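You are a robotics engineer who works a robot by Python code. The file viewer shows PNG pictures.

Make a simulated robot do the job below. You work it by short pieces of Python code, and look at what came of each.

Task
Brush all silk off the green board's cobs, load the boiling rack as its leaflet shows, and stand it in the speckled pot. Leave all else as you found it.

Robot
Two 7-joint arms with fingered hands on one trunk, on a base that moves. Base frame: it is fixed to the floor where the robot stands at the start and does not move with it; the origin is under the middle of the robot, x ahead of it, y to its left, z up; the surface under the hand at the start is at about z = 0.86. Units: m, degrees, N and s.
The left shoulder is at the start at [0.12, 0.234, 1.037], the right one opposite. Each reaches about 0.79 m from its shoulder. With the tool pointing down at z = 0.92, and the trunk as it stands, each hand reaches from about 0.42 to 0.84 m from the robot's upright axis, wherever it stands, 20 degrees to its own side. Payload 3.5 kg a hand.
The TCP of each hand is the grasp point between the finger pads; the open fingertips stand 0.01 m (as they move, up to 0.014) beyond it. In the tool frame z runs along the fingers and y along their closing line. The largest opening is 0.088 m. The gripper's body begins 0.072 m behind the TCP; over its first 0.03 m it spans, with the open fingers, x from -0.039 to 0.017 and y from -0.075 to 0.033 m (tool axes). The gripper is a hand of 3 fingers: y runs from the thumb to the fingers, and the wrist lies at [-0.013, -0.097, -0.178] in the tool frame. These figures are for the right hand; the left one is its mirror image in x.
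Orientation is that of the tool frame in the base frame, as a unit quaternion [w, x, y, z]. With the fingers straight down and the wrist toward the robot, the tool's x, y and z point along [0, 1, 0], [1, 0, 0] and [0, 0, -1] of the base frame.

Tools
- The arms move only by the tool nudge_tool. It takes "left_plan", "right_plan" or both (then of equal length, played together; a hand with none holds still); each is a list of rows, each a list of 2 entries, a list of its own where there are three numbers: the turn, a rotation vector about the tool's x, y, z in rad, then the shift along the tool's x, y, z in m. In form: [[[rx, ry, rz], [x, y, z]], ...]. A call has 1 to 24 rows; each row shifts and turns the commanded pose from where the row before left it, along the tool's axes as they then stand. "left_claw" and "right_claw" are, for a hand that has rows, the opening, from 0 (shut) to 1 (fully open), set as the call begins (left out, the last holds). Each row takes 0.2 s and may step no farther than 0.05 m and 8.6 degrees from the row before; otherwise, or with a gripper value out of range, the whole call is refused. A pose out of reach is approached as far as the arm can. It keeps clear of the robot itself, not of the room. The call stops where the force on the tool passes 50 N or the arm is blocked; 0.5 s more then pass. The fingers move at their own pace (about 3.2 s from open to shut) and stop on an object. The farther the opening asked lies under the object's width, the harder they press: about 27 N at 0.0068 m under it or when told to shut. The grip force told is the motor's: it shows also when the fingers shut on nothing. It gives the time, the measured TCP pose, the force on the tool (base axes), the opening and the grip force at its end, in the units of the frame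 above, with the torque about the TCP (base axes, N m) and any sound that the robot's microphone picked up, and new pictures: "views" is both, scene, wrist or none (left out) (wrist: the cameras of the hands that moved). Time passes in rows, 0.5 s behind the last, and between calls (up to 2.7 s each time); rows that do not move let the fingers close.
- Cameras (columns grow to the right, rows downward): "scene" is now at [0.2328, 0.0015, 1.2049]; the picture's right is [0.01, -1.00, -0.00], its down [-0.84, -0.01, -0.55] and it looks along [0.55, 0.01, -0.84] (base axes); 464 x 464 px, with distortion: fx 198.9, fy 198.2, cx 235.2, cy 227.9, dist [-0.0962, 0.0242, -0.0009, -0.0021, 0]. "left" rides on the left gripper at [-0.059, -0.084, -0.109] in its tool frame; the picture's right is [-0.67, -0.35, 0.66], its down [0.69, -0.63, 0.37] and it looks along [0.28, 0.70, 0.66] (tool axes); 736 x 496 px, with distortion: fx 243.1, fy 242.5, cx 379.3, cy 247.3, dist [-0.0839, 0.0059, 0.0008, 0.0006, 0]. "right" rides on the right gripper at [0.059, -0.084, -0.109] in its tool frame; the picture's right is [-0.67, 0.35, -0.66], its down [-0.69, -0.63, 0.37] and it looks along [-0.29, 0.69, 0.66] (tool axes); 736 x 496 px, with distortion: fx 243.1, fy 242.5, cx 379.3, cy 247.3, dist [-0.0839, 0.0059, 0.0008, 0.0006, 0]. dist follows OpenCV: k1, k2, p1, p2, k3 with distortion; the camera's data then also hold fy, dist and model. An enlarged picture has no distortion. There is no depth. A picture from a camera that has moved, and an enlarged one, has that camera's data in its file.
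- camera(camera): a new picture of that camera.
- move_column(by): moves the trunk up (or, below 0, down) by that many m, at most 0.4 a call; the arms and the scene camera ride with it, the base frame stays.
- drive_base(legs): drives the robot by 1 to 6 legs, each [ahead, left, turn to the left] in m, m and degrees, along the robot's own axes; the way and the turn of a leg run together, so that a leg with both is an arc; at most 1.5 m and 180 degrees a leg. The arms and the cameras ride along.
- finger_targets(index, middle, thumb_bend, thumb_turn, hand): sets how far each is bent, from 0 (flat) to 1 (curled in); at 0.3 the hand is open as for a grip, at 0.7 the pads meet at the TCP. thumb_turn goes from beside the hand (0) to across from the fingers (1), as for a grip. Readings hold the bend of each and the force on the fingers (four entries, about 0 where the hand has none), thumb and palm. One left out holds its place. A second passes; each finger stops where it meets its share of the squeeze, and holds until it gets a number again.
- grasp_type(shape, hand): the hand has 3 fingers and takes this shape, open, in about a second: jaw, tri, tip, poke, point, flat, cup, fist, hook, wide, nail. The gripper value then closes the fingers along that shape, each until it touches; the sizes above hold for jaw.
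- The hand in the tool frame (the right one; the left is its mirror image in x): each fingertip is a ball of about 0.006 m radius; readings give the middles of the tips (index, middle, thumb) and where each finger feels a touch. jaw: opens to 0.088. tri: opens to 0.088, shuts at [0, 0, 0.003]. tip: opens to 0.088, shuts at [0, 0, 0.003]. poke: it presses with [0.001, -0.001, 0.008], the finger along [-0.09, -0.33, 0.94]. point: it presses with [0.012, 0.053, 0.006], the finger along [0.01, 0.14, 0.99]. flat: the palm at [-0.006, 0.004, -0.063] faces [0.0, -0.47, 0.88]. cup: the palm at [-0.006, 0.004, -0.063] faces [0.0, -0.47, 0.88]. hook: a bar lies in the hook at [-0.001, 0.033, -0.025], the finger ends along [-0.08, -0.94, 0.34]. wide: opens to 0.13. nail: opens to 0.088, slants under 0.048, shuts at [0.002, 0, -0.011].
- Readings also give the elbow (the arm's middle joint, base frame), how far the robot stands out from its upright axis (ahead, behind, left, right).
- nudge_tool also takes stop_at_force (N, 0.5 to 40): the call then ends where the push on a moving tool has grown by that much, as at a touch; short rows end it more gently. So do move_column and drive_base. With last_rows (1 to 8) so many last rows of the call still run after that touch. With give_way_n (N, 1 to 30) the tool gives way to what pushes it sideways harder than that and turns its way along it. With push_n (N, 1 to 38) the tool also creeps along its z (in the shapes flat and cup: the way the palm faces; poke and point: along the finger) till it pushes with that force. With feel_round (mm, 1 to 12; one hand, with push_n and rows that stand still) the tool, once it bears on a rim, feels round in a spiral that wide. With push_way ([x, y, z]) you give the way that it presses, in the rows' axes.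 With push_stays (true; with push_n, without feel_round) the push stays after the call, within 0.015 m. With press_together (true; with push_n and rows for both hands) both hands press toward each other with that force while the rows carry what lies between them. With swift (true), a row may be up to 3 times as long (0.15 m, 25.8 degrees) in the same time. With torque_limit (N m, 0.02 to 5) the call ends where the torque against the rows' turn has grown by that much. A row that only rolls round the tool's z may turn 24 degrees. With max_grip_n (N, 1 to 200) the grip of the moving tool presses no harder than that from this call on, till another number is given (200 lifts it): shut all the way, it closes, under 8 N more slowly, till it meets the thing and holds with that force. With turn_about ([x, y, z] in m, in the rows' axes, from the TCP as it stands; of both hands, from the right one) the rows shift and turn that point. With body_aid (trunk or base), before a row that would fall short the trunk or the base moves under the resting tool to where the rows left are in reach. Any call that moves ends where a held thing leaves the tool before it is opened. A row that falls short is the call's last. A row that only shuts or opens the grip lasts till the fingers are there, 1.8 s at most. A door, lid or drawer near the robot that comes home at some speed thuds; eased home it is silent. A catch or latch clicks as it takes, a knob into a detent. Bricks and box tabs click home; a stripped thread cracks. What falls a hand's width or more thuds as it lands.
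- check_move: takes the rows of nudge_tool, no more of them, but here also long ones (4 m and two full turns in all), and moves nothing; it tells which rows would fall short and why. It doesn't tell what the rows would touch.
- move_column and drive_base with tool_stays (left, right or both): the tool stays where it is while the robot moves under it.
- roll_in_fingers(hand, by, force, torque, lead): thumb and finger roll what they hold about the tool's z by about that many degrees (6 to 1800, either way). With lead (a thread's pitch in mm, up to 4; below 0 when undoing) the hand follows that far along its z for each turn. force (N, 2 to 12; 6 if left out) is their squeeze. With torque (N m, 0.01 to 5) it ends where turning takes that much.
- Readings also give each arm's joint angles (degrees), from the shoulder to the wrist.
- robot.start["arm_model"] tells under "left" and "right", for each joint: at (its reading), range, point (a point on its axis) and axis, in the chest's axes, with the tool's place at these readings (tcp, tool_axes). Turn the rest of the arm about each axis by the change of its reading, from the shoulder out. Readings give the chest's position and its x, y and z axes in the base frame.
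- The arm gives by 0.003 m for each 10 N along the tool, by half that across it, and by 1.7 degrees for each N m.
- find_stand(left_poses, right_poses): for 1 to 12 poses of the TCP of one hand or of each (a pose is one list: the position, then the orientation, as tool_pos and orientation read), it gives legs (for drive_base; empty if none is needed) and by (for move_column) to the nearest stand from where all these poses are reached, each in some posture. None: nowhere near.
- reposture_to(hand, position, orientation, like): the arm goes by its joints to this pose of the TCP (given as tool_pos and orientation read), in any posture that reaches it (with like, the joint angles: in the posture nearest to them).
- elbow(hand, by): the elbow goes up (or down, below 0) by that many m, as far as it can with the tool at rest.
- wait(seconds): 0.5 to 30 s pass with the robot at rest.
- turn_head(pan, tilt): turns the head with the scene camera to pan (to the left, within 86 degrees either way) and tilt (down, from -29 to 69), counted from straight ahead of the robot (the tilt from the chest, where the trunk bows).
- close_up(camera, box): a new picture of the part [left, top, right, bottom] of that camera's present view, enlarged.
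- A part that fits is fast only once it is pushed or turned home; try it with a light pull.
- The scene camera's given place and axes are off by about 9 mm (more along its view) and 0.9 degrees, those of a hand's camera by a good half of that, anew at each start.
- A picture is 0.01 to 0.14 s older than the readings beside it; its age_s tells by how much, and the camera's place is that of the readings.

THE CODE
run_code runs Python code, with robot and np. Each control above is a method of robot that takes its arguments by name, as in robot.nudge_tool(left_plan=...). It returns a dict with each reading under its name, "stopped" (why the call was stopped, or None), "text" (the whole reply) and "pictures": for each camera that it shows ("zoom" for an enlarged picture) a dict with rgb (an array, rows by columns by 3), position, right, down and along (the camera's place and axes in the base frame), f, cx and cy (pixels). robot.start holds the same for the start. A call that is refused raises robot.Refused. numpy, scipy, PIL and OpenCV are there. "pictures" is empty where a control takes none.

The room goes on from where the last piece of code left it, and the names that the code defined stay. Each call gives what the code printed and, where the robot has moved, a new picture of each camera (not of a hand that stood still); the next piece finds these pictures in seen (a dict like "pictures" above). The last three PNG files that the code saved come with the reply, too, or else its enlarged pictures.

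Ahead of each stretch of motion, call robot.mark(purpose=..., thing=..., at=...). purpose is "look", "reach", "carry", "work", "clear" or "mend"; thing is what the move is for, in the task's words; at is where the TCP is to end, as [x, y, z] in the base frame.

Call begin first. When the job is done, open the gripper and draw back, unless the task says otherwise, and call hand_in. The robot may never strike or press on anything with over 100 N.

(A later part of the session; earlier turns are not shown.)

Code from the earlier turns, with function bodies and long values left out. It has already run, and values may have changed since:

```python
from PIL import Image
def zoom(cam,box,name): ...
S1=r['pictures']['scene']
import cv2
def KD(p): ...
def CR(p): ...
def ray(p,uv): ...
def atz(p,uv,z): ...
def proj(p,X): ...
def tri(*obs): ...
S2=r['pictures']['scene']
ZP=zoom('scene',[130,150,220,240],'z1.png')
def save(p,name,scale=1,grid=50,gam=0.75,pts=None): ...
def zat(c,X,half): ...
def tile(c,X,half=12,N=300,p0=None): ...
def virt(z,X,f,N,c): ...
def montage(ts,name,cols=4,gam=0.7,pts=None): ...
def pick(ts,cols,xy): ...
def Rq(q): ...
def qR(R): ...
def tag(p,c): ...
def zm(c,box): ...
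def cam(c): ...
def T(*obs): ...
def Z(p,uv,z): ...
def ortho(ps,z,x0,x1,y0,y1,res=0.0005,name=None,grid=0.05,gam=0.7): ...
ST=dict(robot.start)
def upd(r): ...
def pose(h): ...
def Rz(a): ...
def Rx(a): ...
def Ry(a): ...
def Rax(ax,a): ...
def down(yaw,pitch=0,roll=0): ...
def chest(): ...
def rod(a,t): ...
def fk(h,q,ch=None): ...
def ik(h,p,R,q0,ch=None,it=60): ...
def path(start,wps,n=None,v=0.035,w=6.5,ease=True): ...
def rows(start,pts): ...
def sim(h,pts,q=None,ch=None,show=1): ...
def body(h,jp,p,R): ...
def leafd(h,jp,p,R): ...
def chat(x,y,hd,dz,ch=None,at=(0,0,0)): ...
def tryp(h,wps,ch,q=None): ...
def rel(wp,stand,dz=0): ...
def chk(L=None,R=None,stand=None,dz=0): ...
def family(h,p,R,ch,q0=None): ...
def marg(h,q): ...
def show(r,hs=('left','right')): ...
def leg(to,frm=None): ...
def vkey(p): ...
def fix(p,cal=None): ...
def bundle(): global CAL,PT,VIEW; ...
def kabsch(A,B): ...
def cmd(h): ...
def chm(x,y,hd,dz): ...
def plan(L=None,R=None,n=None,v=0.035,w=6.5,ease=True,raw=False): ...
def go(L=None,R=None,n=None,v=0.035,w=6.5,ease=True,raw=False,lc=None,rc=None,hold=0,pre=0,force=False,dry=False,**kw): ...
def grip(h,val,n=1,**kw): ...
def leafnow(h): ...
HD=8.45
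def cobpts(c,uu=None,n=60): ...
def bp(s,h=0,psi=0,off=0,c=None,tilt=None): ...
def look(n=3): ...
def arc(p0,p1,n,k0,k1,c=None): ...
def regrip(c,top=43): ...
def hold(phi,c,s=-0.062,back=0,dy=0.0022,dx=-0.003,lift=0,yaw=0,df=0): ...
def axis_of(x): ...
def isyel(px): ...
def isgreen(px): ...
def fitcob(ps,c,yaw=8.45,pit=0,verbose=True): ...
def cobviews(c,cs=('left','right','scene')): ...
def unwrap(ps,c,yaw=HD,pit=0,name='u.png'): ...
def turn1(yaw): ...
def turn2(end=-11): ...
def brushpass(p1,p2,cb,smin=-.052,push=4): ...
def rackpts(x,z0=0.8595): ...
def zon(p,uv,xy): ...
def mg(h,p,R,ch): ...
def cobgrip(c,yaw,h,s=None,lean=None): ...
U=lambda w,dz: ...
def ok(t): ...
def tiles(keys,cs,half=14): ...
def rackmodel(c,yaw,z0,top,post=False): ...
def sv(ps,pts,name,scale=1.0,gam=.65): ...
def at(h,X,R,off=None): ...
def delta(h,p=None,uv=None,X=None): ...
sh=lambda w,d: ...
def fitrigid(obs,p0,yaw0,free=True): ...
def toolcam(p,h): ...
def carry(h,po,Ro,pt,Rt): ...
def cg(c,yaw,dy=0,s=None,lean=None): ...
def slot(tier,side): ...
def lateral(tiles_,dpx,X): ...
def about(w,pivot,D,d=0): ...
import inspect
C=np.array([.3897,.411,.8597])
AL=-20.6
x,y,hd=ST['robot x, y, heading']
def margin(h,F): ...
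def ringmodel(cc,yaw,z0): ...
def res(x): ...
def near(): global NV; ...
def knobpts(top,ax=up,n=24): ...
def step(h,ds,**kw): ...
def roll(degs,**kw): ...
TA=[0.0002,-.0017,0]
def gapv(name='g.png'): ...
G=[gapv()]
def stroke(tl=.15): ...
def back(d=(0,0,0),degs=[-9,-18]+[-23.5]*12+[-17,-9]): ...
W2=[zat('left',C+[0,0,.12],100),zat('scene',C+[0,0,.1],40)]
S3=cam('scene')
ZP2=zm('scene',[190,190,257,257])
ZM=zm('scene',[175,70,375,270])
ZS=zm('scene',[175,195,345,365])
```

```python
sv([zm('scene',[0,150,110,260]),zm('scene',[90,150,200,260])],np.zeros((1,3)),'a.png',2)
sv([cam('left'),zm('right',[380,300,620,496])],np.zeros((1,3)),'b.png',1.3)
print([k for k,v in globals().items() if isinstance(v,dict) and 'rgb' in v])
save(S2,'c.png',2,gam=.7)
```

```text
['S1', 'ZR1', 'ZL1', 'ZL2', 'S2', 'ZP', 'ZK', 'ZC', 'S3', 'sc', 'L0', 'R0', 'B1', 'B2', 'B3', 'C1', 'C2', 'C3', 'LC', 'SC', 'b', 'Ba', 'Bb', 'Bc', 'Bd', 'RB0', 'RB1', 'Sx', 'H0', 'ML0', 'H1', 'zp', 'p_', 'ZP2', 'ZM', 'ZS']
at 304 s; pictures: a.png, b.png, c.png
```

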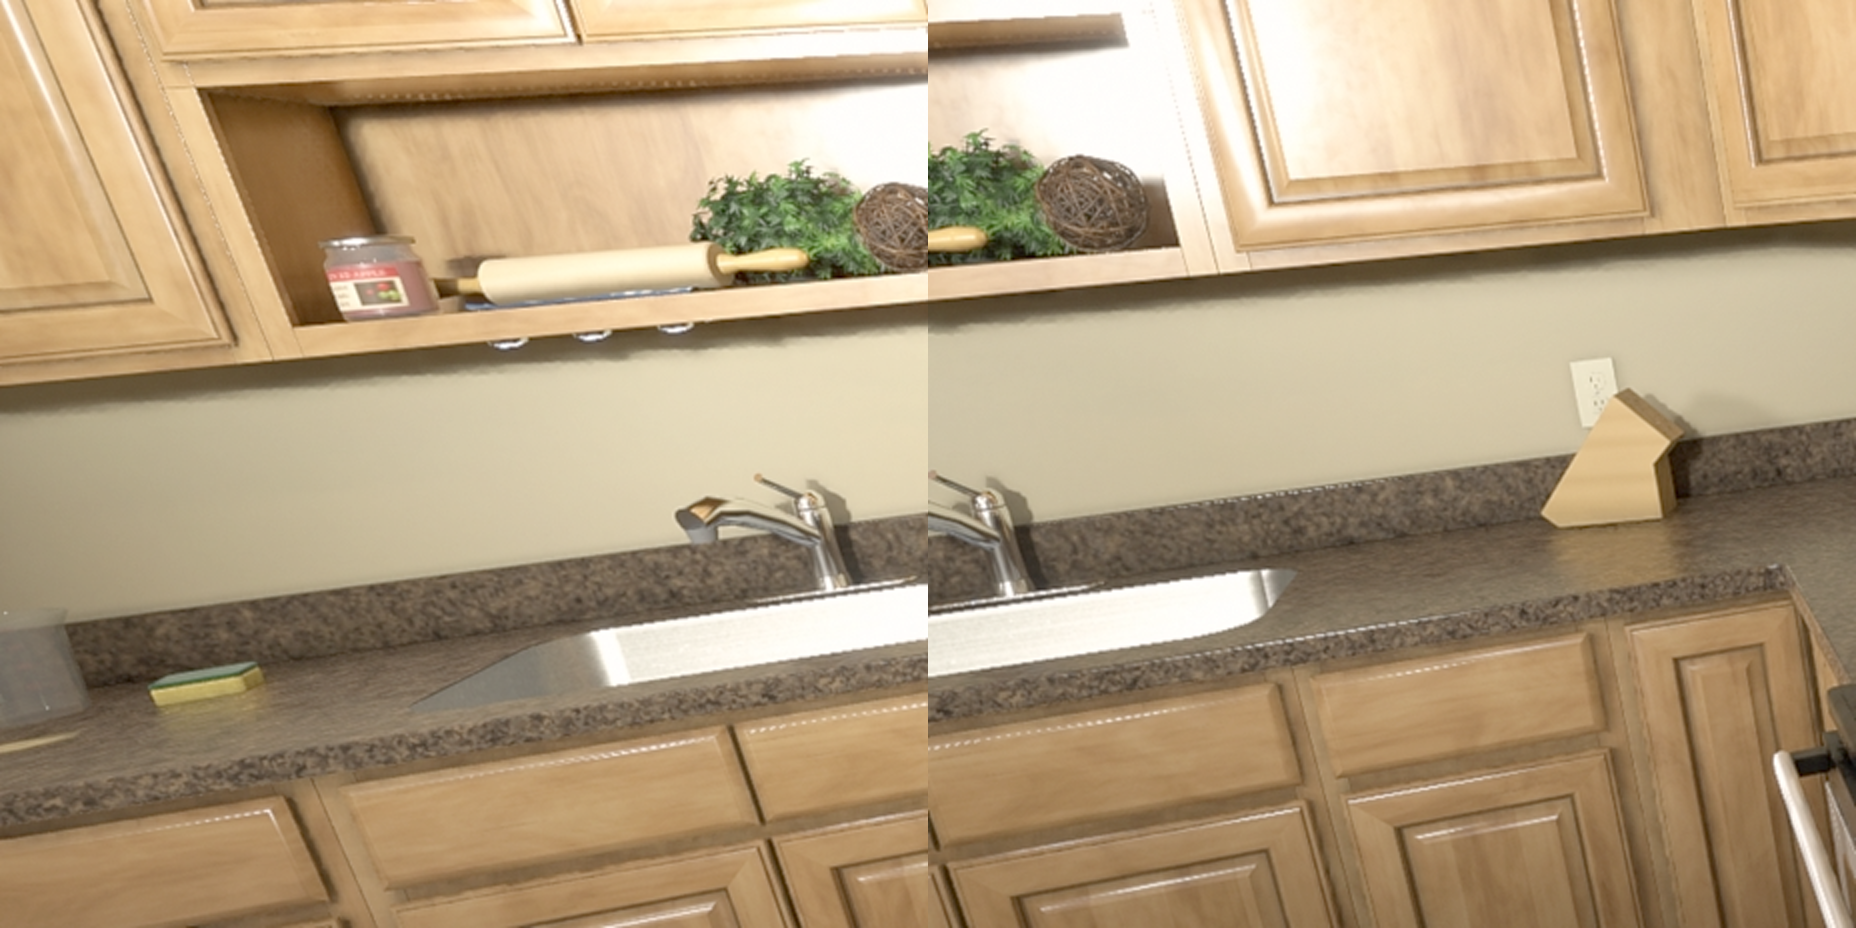

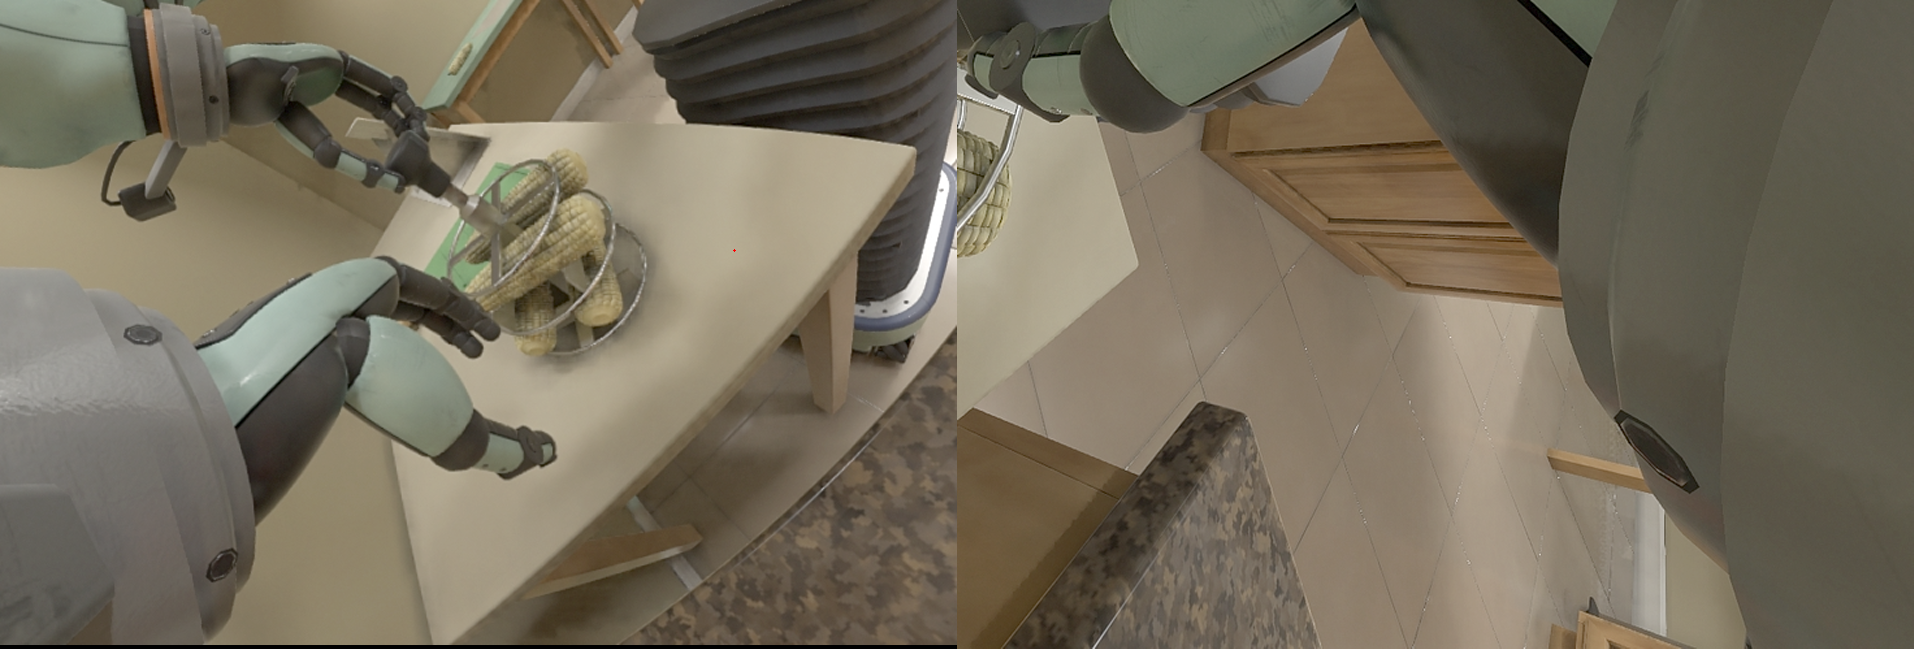

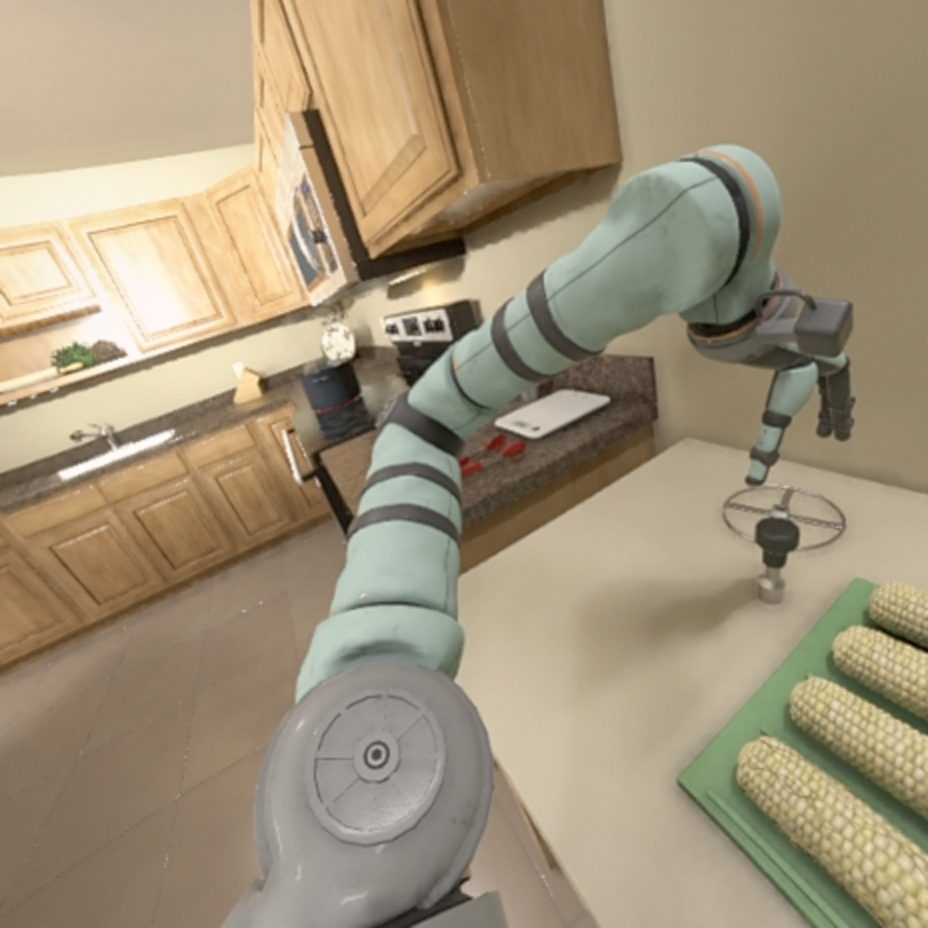

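```python
ims=[zm('scene',[200,202,248,250])['rgb'].astype(float) for _ in range(6)]
m=np.mean(ims,0);g_=m.mean(2);hp=g_-cv2.GaussianBlur(g_,(0,0),6)
o=np.hstack([np.clip((m/255)**.5*330,0,255),np.repeat(np.clip(128+hp*25,0,255)[...,None],3,2)]).astype(np.uint8)
Image.fromarray(cv2.resize(o,None,fx=2,fy=2,interpolation=cv2.INTER_CUBIC)).save('a.png')
save(ZP,'b.png',2,gam=.6);save(S1,'c.png',2,gam=.7)
```

```text
at 304 s; pictures: a.png, b.png, c.png
```

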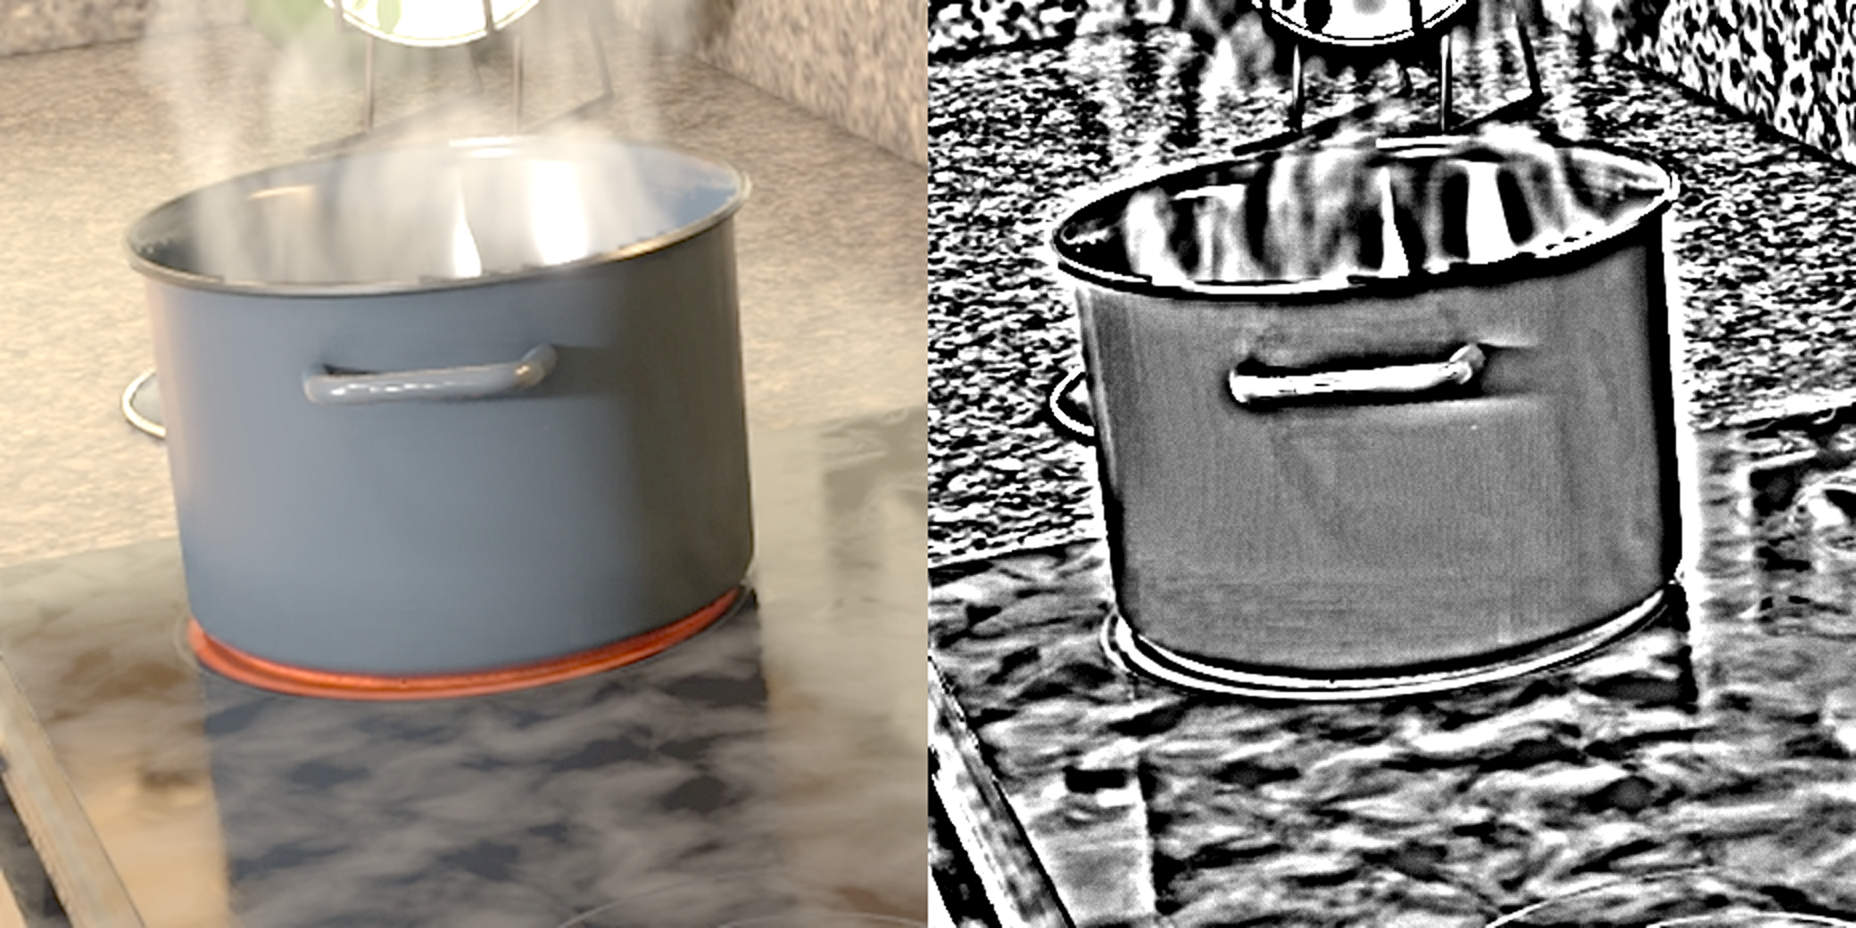

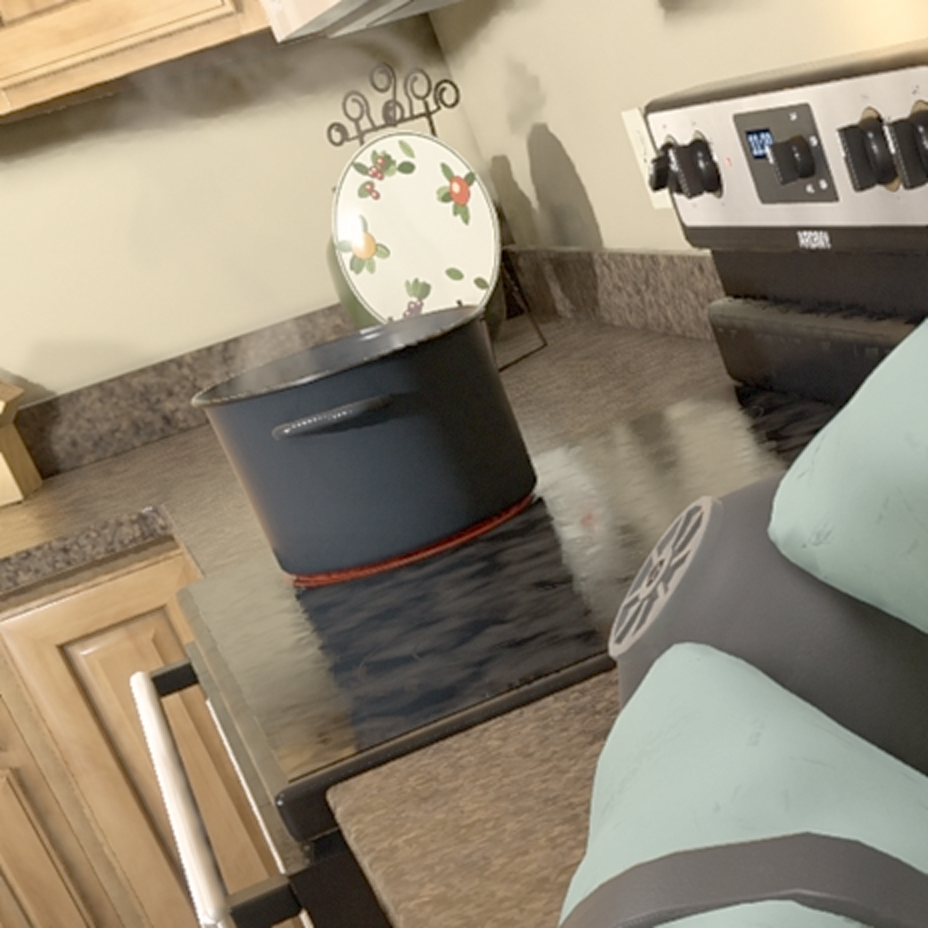

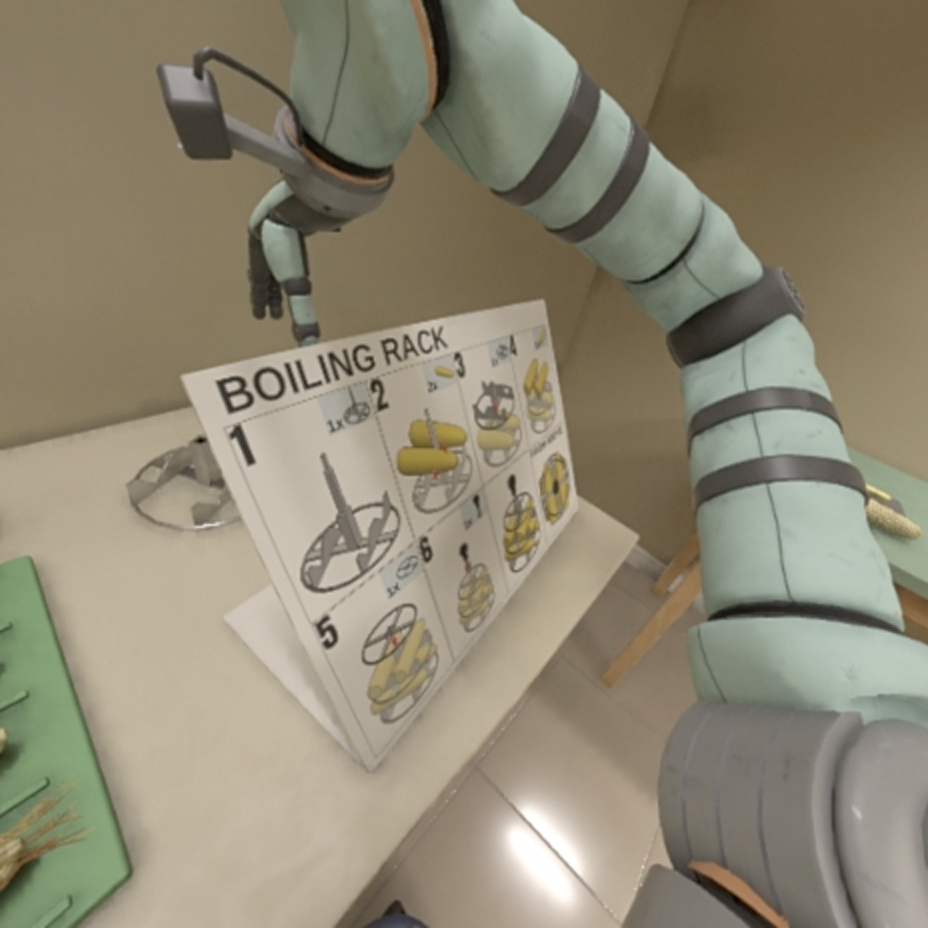

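```python
h2=lambda *a:np.array(a)/2
WF=lambda X:(Rz(-HD)@np.array(X)).round(3)   # wall frame
for nm,a_,b_ in [('rimL',(192,402),(230,345)),('rimR',(487,308),(677,298)),('stove far corner',(180,592),(93,587)),('handle far',(138,678),(12,698)),('counter inner',(163,508),(22,368)),('pot handle',(333,416),(445,440))]:
    X,e=T((ZP,h2(*a_)),(ZP2,h2(*b_)));print(nm,X,e,WF(X))
for nm,a_,b_ in [('stove near corner',(280,792),(238,420)),('counter corner',(328,792),(270,425))]:
    X,e=T((ZP,h2(*a_)),(ZS,h2(*b_)));print(nm,X,e,WF(X))
for nm,a_,b_ in [('mw far bottom',(277,41),(221,524))]:
    X,e=T((ZP,h2(*a_)),(ZM,h2(*b_)));print(nm,X,e,WF(X))
X,e=T((S2,h2(288,113)),(ZM,h2(398,82)));print('mw near top',X,e,WF(X))
X,e=T((S2,h2(346,283)),(ZM,h2(408,543)));print('mw near bottom',X,e,WF(X))
print('counter near corner',WF(Z(S3,h2(615,852),.92)),'robot',WF([x,y,0]),'C',WF(C))
RC=cam('right');ZI=zm('right',[380,300,620,496])
for uv in [(1203,150),(1403,290),(1560,305),(1549,462)]:
    X=Z(ZI,np.array([uv[0]-957,uv[1]])/1.3,0.0);X2=Z(ZI,np.array([uv[0]-957,uv[1]])/1.3,0.1);print('island',X,WF(X),WF(X2))
```

```text
rimL [0.0019 1.8762 1.0819] [0.0007, 0.0007] [0.278 1.856 1.082]
rimR [0.2483 1.8788 1.0786] [0.0024, 0.0024] [0.522 1.822 1.079]
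stove far corner [-0.0925  2.0111  0.916 ] [0.0035, 0.0035] [0.204 2.003 0.916]
handle far [-0.1484  1.9741  0.8651] [0.0009, 0.0009] [0.143 1.975 0.865]
counter inner [-0.1564  2.6424  0.9063] [0.0002, 0.0002] [0.234 2.637 0.906]
pot handle [0.1029 1.7587 1.0489] [0.0034, 0.0034] [0.36  1.724 1.049]
stove near corner [0.0153 1.2702 0.9198] [0.0034, 0.0034] [0.202 1.254 0.92 ]
counter corner [0.0421 1.2602 0.9138] [0.0014, 0.0014] [0.227 1.24  0.914]
mw far bottom [0.1727 2.044  1.325 ] [0.0012, 0.0012] [0.471 1.996 1.325]
mw near top [0.2926 1.3279 1.7468] [0.0002, 0.0002] [0.485 1.27  1.747]
mw near bottom [0.2844 1.3162 1.3283] [0.0012, 0.0012] [0.475 1.26  1.328]
counter near corner [0.216 0.608 0.92 ] robot [-0.039  0.313  0.   ] C [0.446 0.349 0.86 ]
island [-1.0904  0.706   0.    ] [-0.975  0.859  0.   ] [-0.847  0.817  0.1  ]
island [-2.0526  1.3762  0.    ] [-1.828  1.663  0.   ] [-1.629  1.554  0.1  ]
island [-3.717   1.9899  0.    ] [-3.384  2.514  0.   ] [-3.055  2.334  0.1  ]
island [-2.8326  2.2342  0.    ] [-2.474  2.626  0.   ] [-2.221  2.437  0.1  ]
at 304 s; pictures: 1690_zoom.png
```

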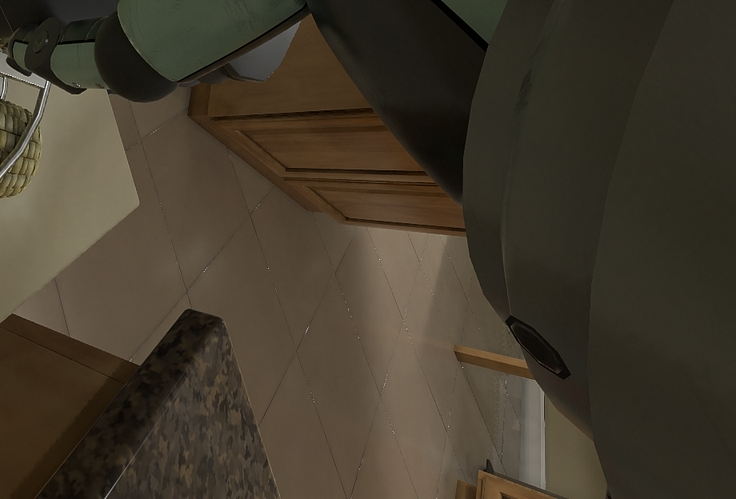

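```python
x,y,hd=ST['robot x, y, heading']
RB=lambda v:np.array([x,y,0])+Rz(hd)@np.array(v,float)
Lw=(RB([.41,.26,1.06]),down(hd-52,0,0))
S,PP=plan([Lw],None,14,.035,6.5,True,False)
lp=rows(S['left'],PP['left'])
P,R=cmd('right');yw=np.degrees(np.arctan2(R[1,1],R[0,1]));print(P,yw)
tot=45-yw;degs=np.array([.4,.8,1,1,1,1,1,1,.8,.4]);degs=degs/degs.sum()*tot
z=[[0,0,0],[0,0,0]]
R1=R@Rz(-tot)
KC=np.array([.3897,.4110,1.0966])
gc=at('right',KC,down(45),[-.001,-.002,-.0235])
rp_=[z,z]+[[[0,0,-float(np.radians(d_))],[0,0,0]] for d_ in degs]+rows((P,R1),[((P+gc[0])/2,gc[1]),gc])
print(len(lp),len(rp_),degs.max(),gc[0])
t=robot.check_move(left_plan=lp,right_plan=rp_)['text'];print(t.split('\n')[0])
_=sim('left',PP['left'],show=4)
if 'every row is in reach' in t:
    robot.mark(purpose='reach',thing='boiling rack',at=[float(v) for v in gc[0]])
    r=show(robot.nudge_tool(left_plan=[z]+lp,right_plan=[z]+rp_,right_claw=.62))
    W=[zat('right',C+[0,0,.21],110),zat('left',C+[0,0,.17],90)]
    sv(W,np.vstack([knobpts(KC),ringmodel(C,AL-4,.9877)]),'b.png',1.3)
```

```text
[0.388  0.4103 1.0856] -132.42493524006005
14 14 21.122016100007148 [0.3904 0.4131 1.0731]
every row is in reach
0 [0.413 0.594 1.028] [  83.   29.  -44.   49.  142. -112.  -41.] 0.0 elb [0.126 0.707 1.149] leaf 0.632
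4 [0.337 0.631 1.039] [ 70.  51. -41.  86. 134. -96. -19.] 0.0 elb [0.031 0.795 1.13 ] leaf 0.675
8 [0.257 0.669 1.049] [ 59.  71. -36. 109. 128. -83.  -2.] 0.0 elb [-0.072  0.838  1.151] leaf 0.73
12 [0.183 0.705 1.059] [ 45.  93. -27. 124. 125. -69.   9.] 0.0 elb [-0.177  0.839  1.208] leaf 0.786
13 [0.175 0.709 1.06 ] [ 43.  96. -25. 125. 125. -66.   9.] 0.0 elb [-0.188  0.836  1.218] leaf 0.787
t 309.3 stopped None base [-0.0896, 0.3018, 24.6] chest [-0.0814, 0.3058, 1.1733]
l [0.1752, 0.7089, 1.0597] [-0.001, 0.854, 0.52, -0.003] F [-0.3, -0.6, 0.3] T [0.01, 0.02, -0.01] gap 0.0531 g 0.0 [0.0, 0.0, 0.1, 0.1, 0.0, 0.0] q [44.7, 94.2, -26.5, 124.9, 124.1, -67.5, 11.1] elb [-0.1843, 0.8376, 1.2152]
r [0.39, 0.4138, 1.0733] [-0.002, 0.384, 0.923, 0.001] F [0.1, 0.1, -1.0] T [-0.02, -0.01, -0.01] gap 0.0542 g 0.1 [0.1, 0.0, 0.0, 0.1, 0.1, 0.1] q [120.4, 65.2, -102.6, 120.5, -120.7, 60.0, -126.7] elb [0.3296, 0.0566, 1.3336]
  > left joints allow a turn about the tool's z of: [60.0, -100.0]
  > right joints allow a turn about the tool's z of: [320.0, -20.0]
at 309 s; pictures: scene, right, left, b.png
```

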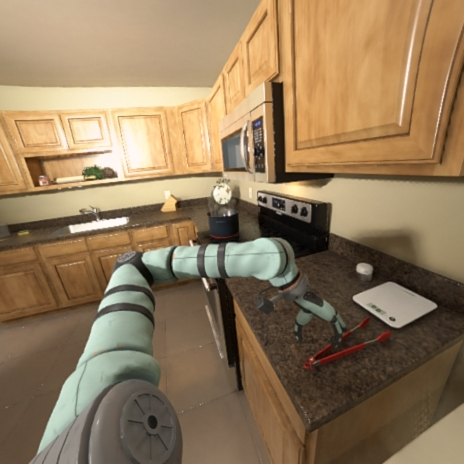

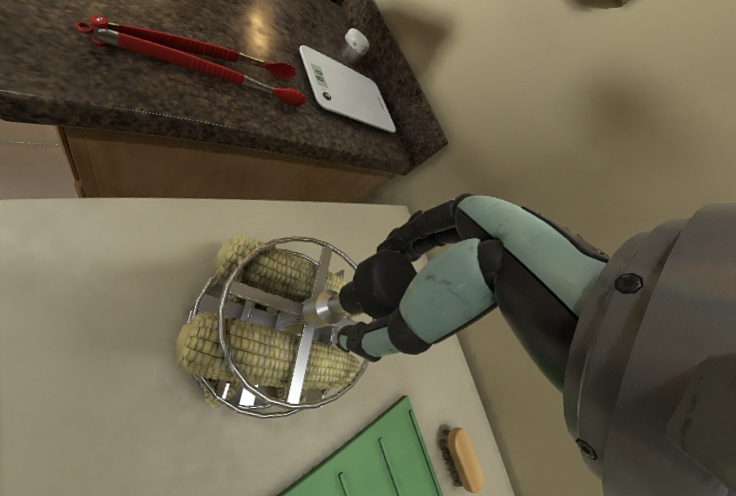

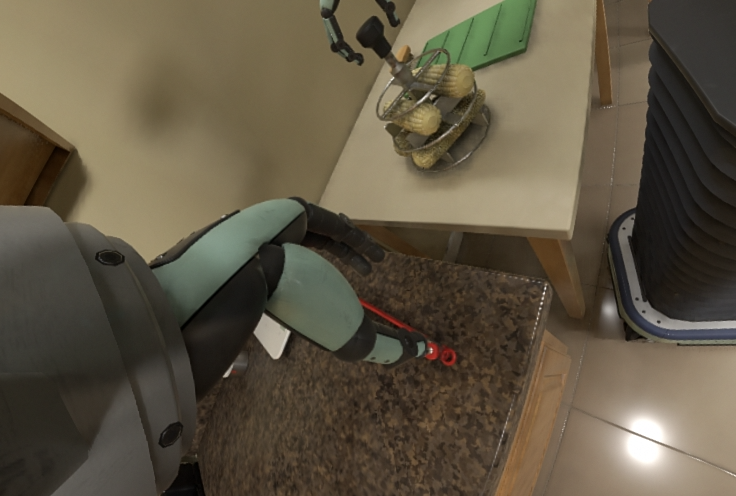

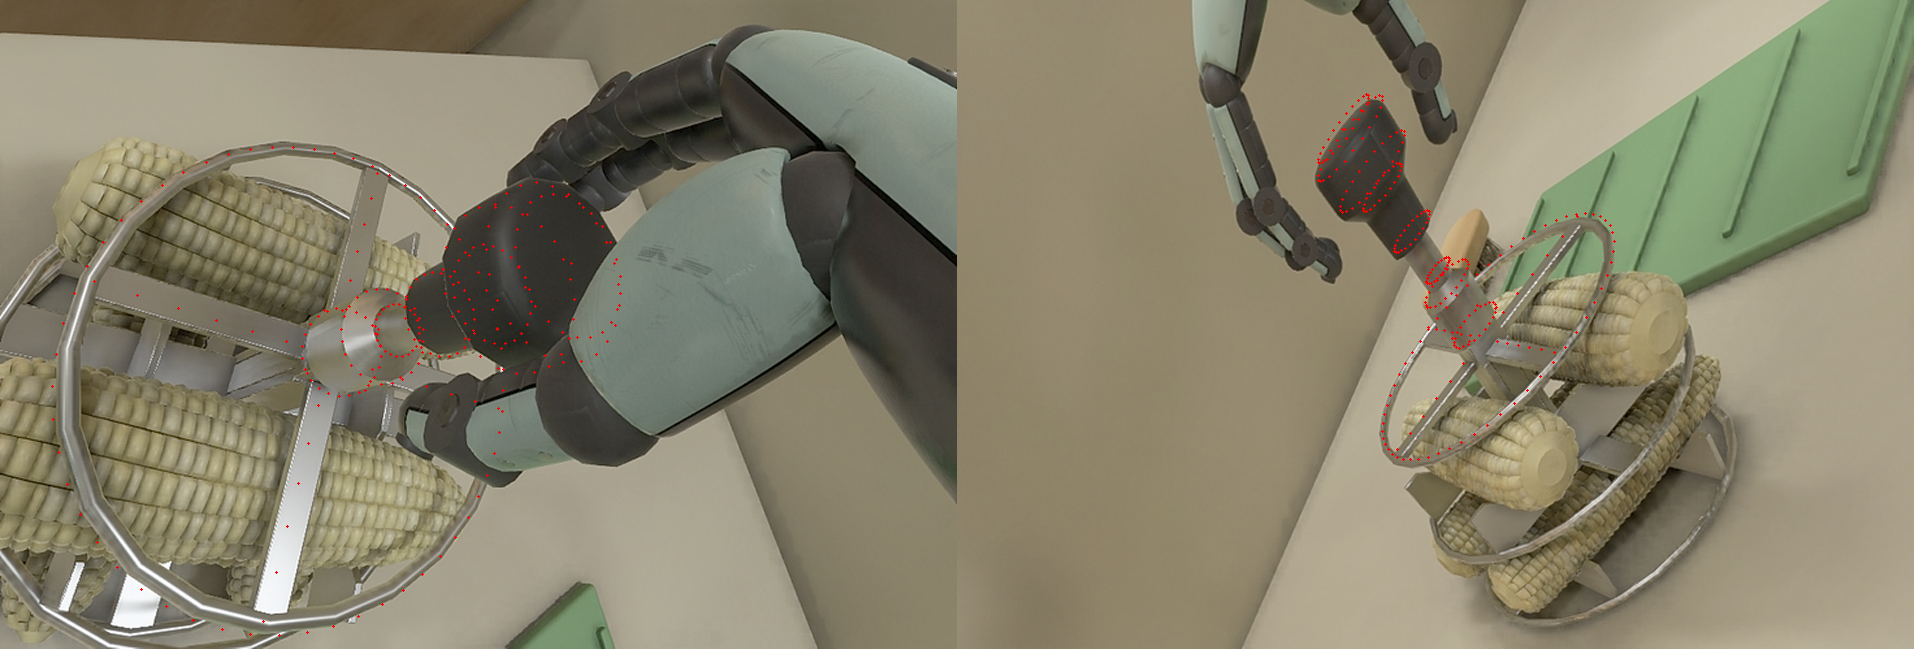

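```python
r=grip('right',0,4,max_grip_n=200)
print(ST['right_fingertips'])
def gv():
    P,R=pose('right')
    montage([('left',tile('left',P,40,600)),('right',tile('right',P,80,600))],'g.png',cols=2,gam=.6)
gv()
```

```text
t 312.0 stopped None base [-0.0896, 0.3018, 24.6] chest [-0.0791, 0.3066, 1.1732]
r [0.3915, 0.4127, 1.0692] [-0.002, 0.384, 0.923, 0.0] F [0.2, 0.6, -1.2] T [-0.02, -0.02, -0.19] gap 0.0205 g 22.8 [17.4, 5.4, 0.0, 0.0, 21.8, 0.0] q [120.2, 65.2, -102.7, 120.7, -121.3, 60.0, -126.1] elb [0.3291, 0.0593, 1.3347]
  > left_mean force: [0.02, 0.11, -0.2]
  > right_mean force: [-0.15, -0.06, -0.35]
  > right_touch: [[0.011, 0.0162, -0.0061], [-0.0069, 0.0085, 0.0001], [0.0009, -0.0197, -0.0079]]
  > right joints allow a turn about the tool's z of: [320.0, -20.0]
[[0.0108, 0.0125, 0.0029], [-0.0092, 0.0116, 0.0027], [0.0012, -0.0197, 0.001]]
at 312 s; pictures: scene, right, g.png
```

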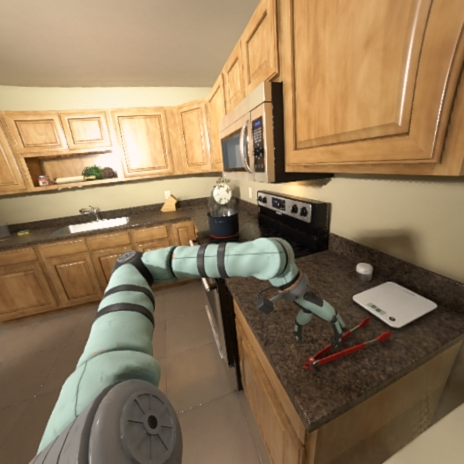

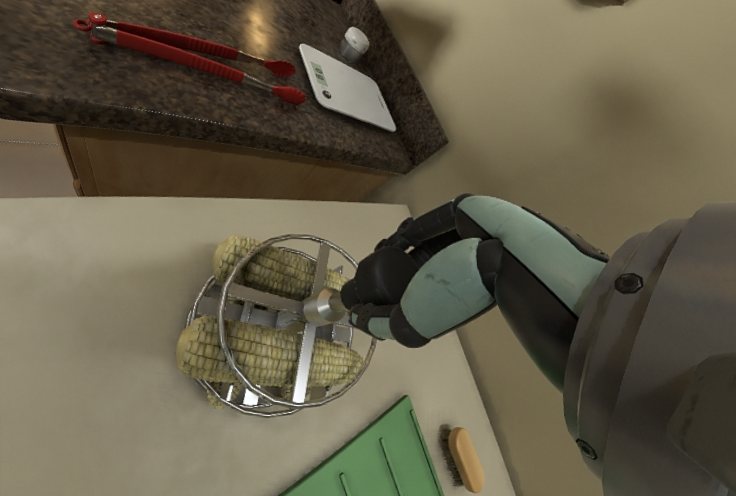

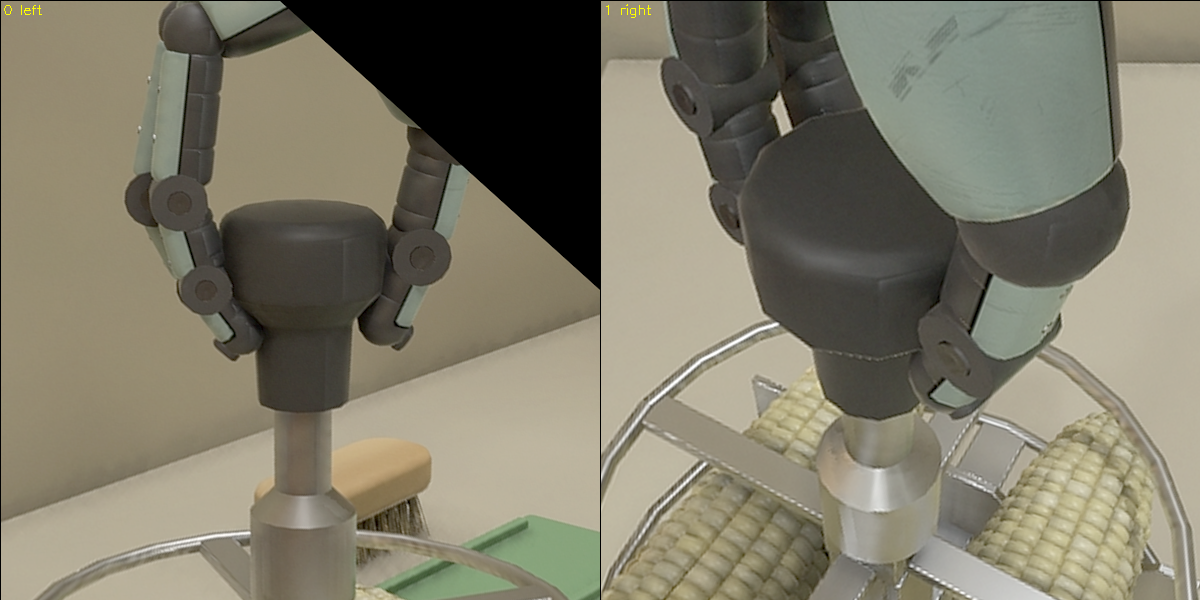

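```python
robot.mark(purpose='carry',thing='boiling rack',at=[.125,1.88,1.135])
r=step('right',[[0,0,.002],[0,0,.002],[0,0,.003],[0,0,.004],[0,0,.005],[0,0,.004],[0,0,0],[0,0,0],[0,0,0]])
print(ST['right_fingertips'])
gv()
sv([zat('left',C+[0,0,.13],90)],np.zeros((1,3)),'b.png',1.5)
```

```text
t 314.7 stopped None base [-0.0896, 0.3018, 24.6] chest [-0.0776, 0.3073, 1.1725]
r [0.391, 0.4124, 1.0927] [0.0, 0.382, 0.924, 0.0] F [-0.9, -0.1, -13.8] T [-0.08, -0.12, -0.05] gap 0.0188 g 27.2 [27.2, 20.1, 0.1, 0.0, 26.3, 0.0] q [122.6, 65.9, -101.6, 120.0, -117.3, 61.8, -129.6] elb [0.3248, 0.0577, 1.3462]
  > left_mean force: [0.19, -0.04, 0.22]
  > right_mean force: [0.11, -0.26, -14.31]
  > right_touch: [[0.0012, 0.0167, -0.0044], [-0.0082, 0.0114, 0.0029], [-0.001, -0.0194, -0.0071]]
  > right joints allow a turn about the tool's z of: [320.0, -20.0]
[[0.002, 0.0161, 0.0028], [-0.009, 0.0119, 0.0036], [0.0002, -0.0193, 0.0018]]
at 316 s; pictures: scene, right, g.png, b.png
```

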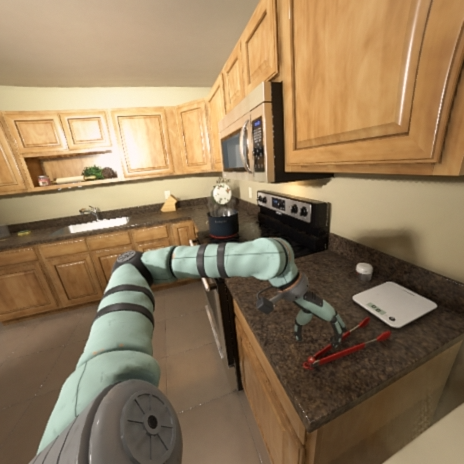

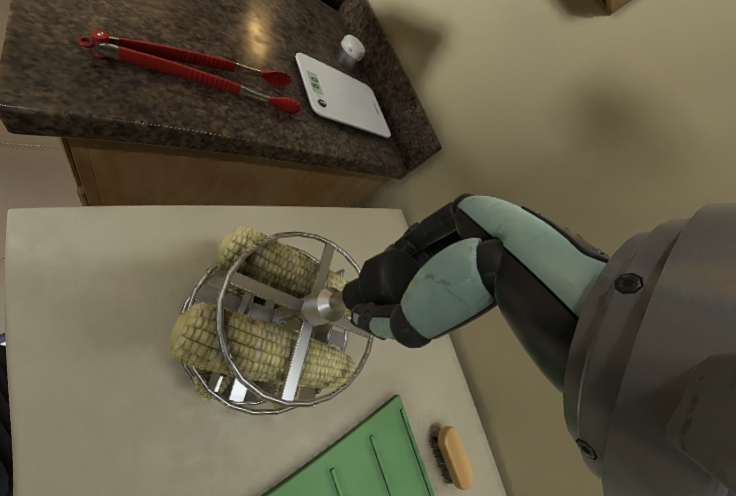

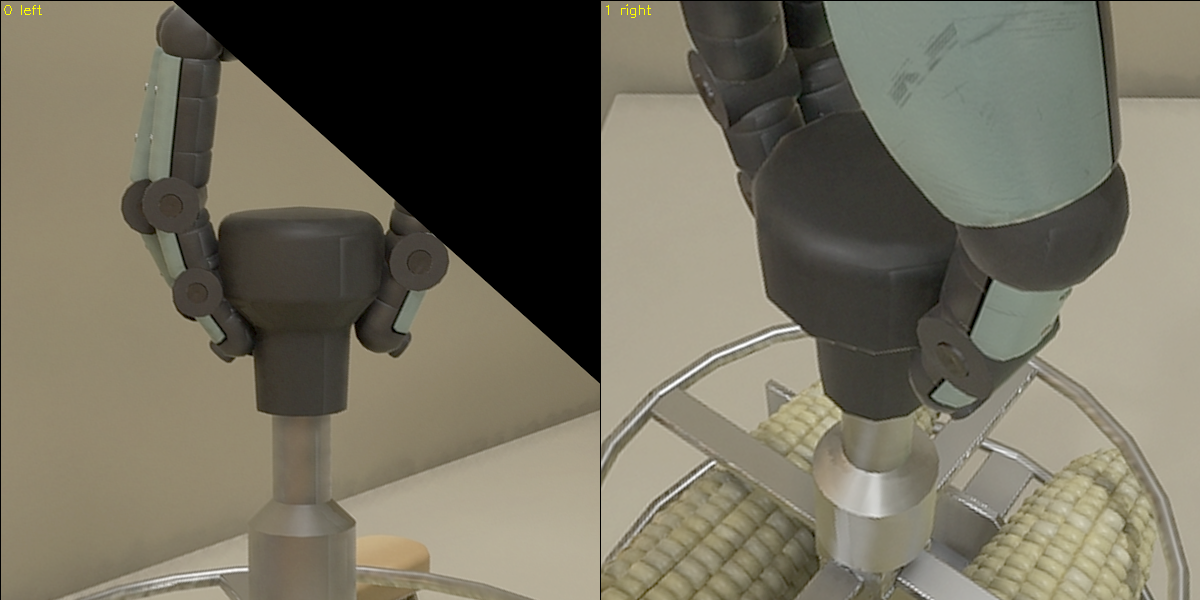

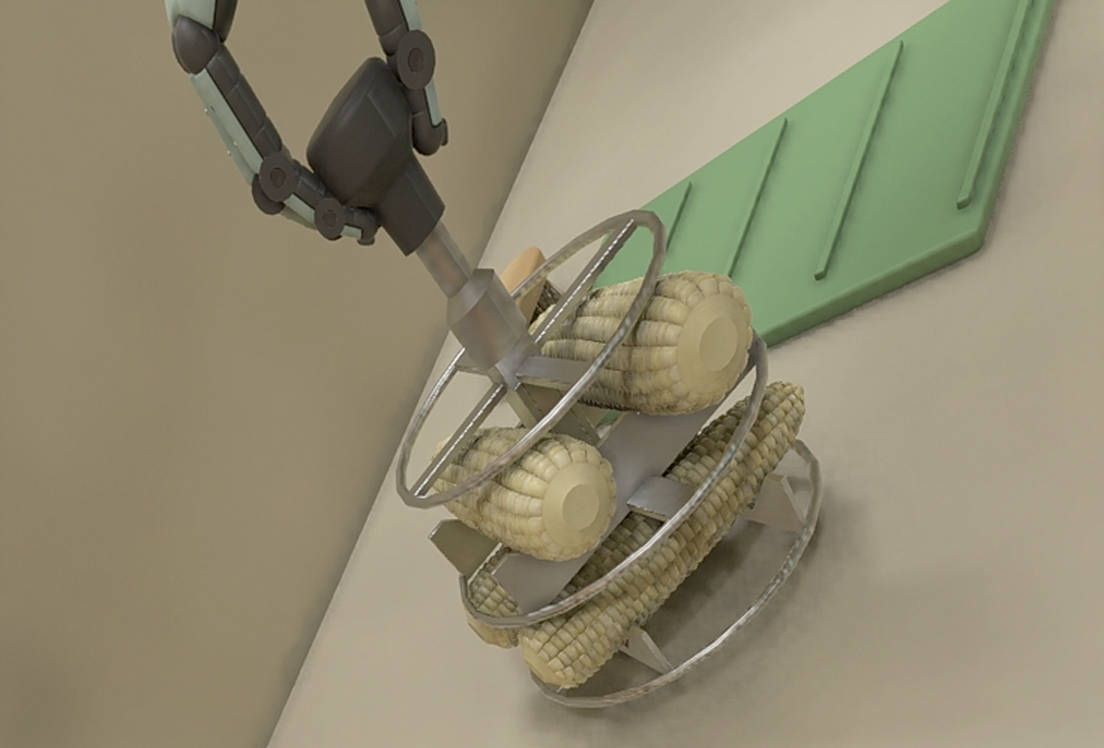

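```python
def kz(): return zm('right',[290,220,470,341])
K0=kz()
r=show(robot.wait(seconds=2),['right']);print(ST['right_fingertips'])
K1=kz()
def kcmp(a,b):
    A,B=[(p['rgb']/255.)**.5*255 for p in (a,b)]
    Image.fromarray(np.hstack([A,B,np.clip(128+3*(B-A),0,255)]).astype(np.uint8)).save('k.png')
kcmp(K0,K1)
```

```text
t 317.6 stopped None base [-0.0896, 0.3018, 24.6] chest [-0.0778, 0.3074, 1.1725]
r [0.3906, 0.4126, 1.0928] [-0.001, 0.382, 0.924, 0.0] F [0.4, 0.6, -13.9] T [-0.06, -0.05, 0.01] gap 0.0188 g 27.6 [22.2, 7.9, 0.0, 0.0, 24.7, 0.0] q [122.6, 65.9, -101.5, 120.0, -117.3, 61.7, -129.6] elb [0.3236, 0.0549, 1.346]
  > left_mean force: [0.04, -0.22, 0.02]
  > right_mean force: [-0.01, -0.03, -14.16]
  > right_touch: [[0.008, 0.0156, -0.005], [-0.0085, 0.01, 0.0016], [-0.0005, -0.0192, -0.0081]]
[[0.0081, 0.0134, 0.0038], [-0.0091, 0.0128, 0.0027], [-0.001, -0.0185, 0.0008]]
at 318 s; pictures: scene
```

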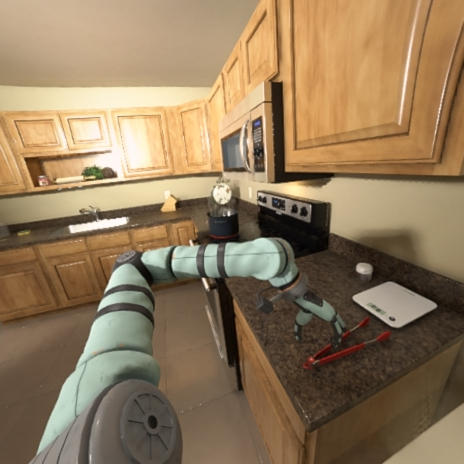

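```python
import os
print(os.path.abspath('k.png'),K0['rgb'].shape)
im=Image.open('k.png');im.resize((im.width*8//10,im.height*8//10)).save('k2.png')
gv()
```

```text
/workdir/runs/start0/k.png (499, 736, 3)
at 319 s; pictures: k2.png, g.png
```

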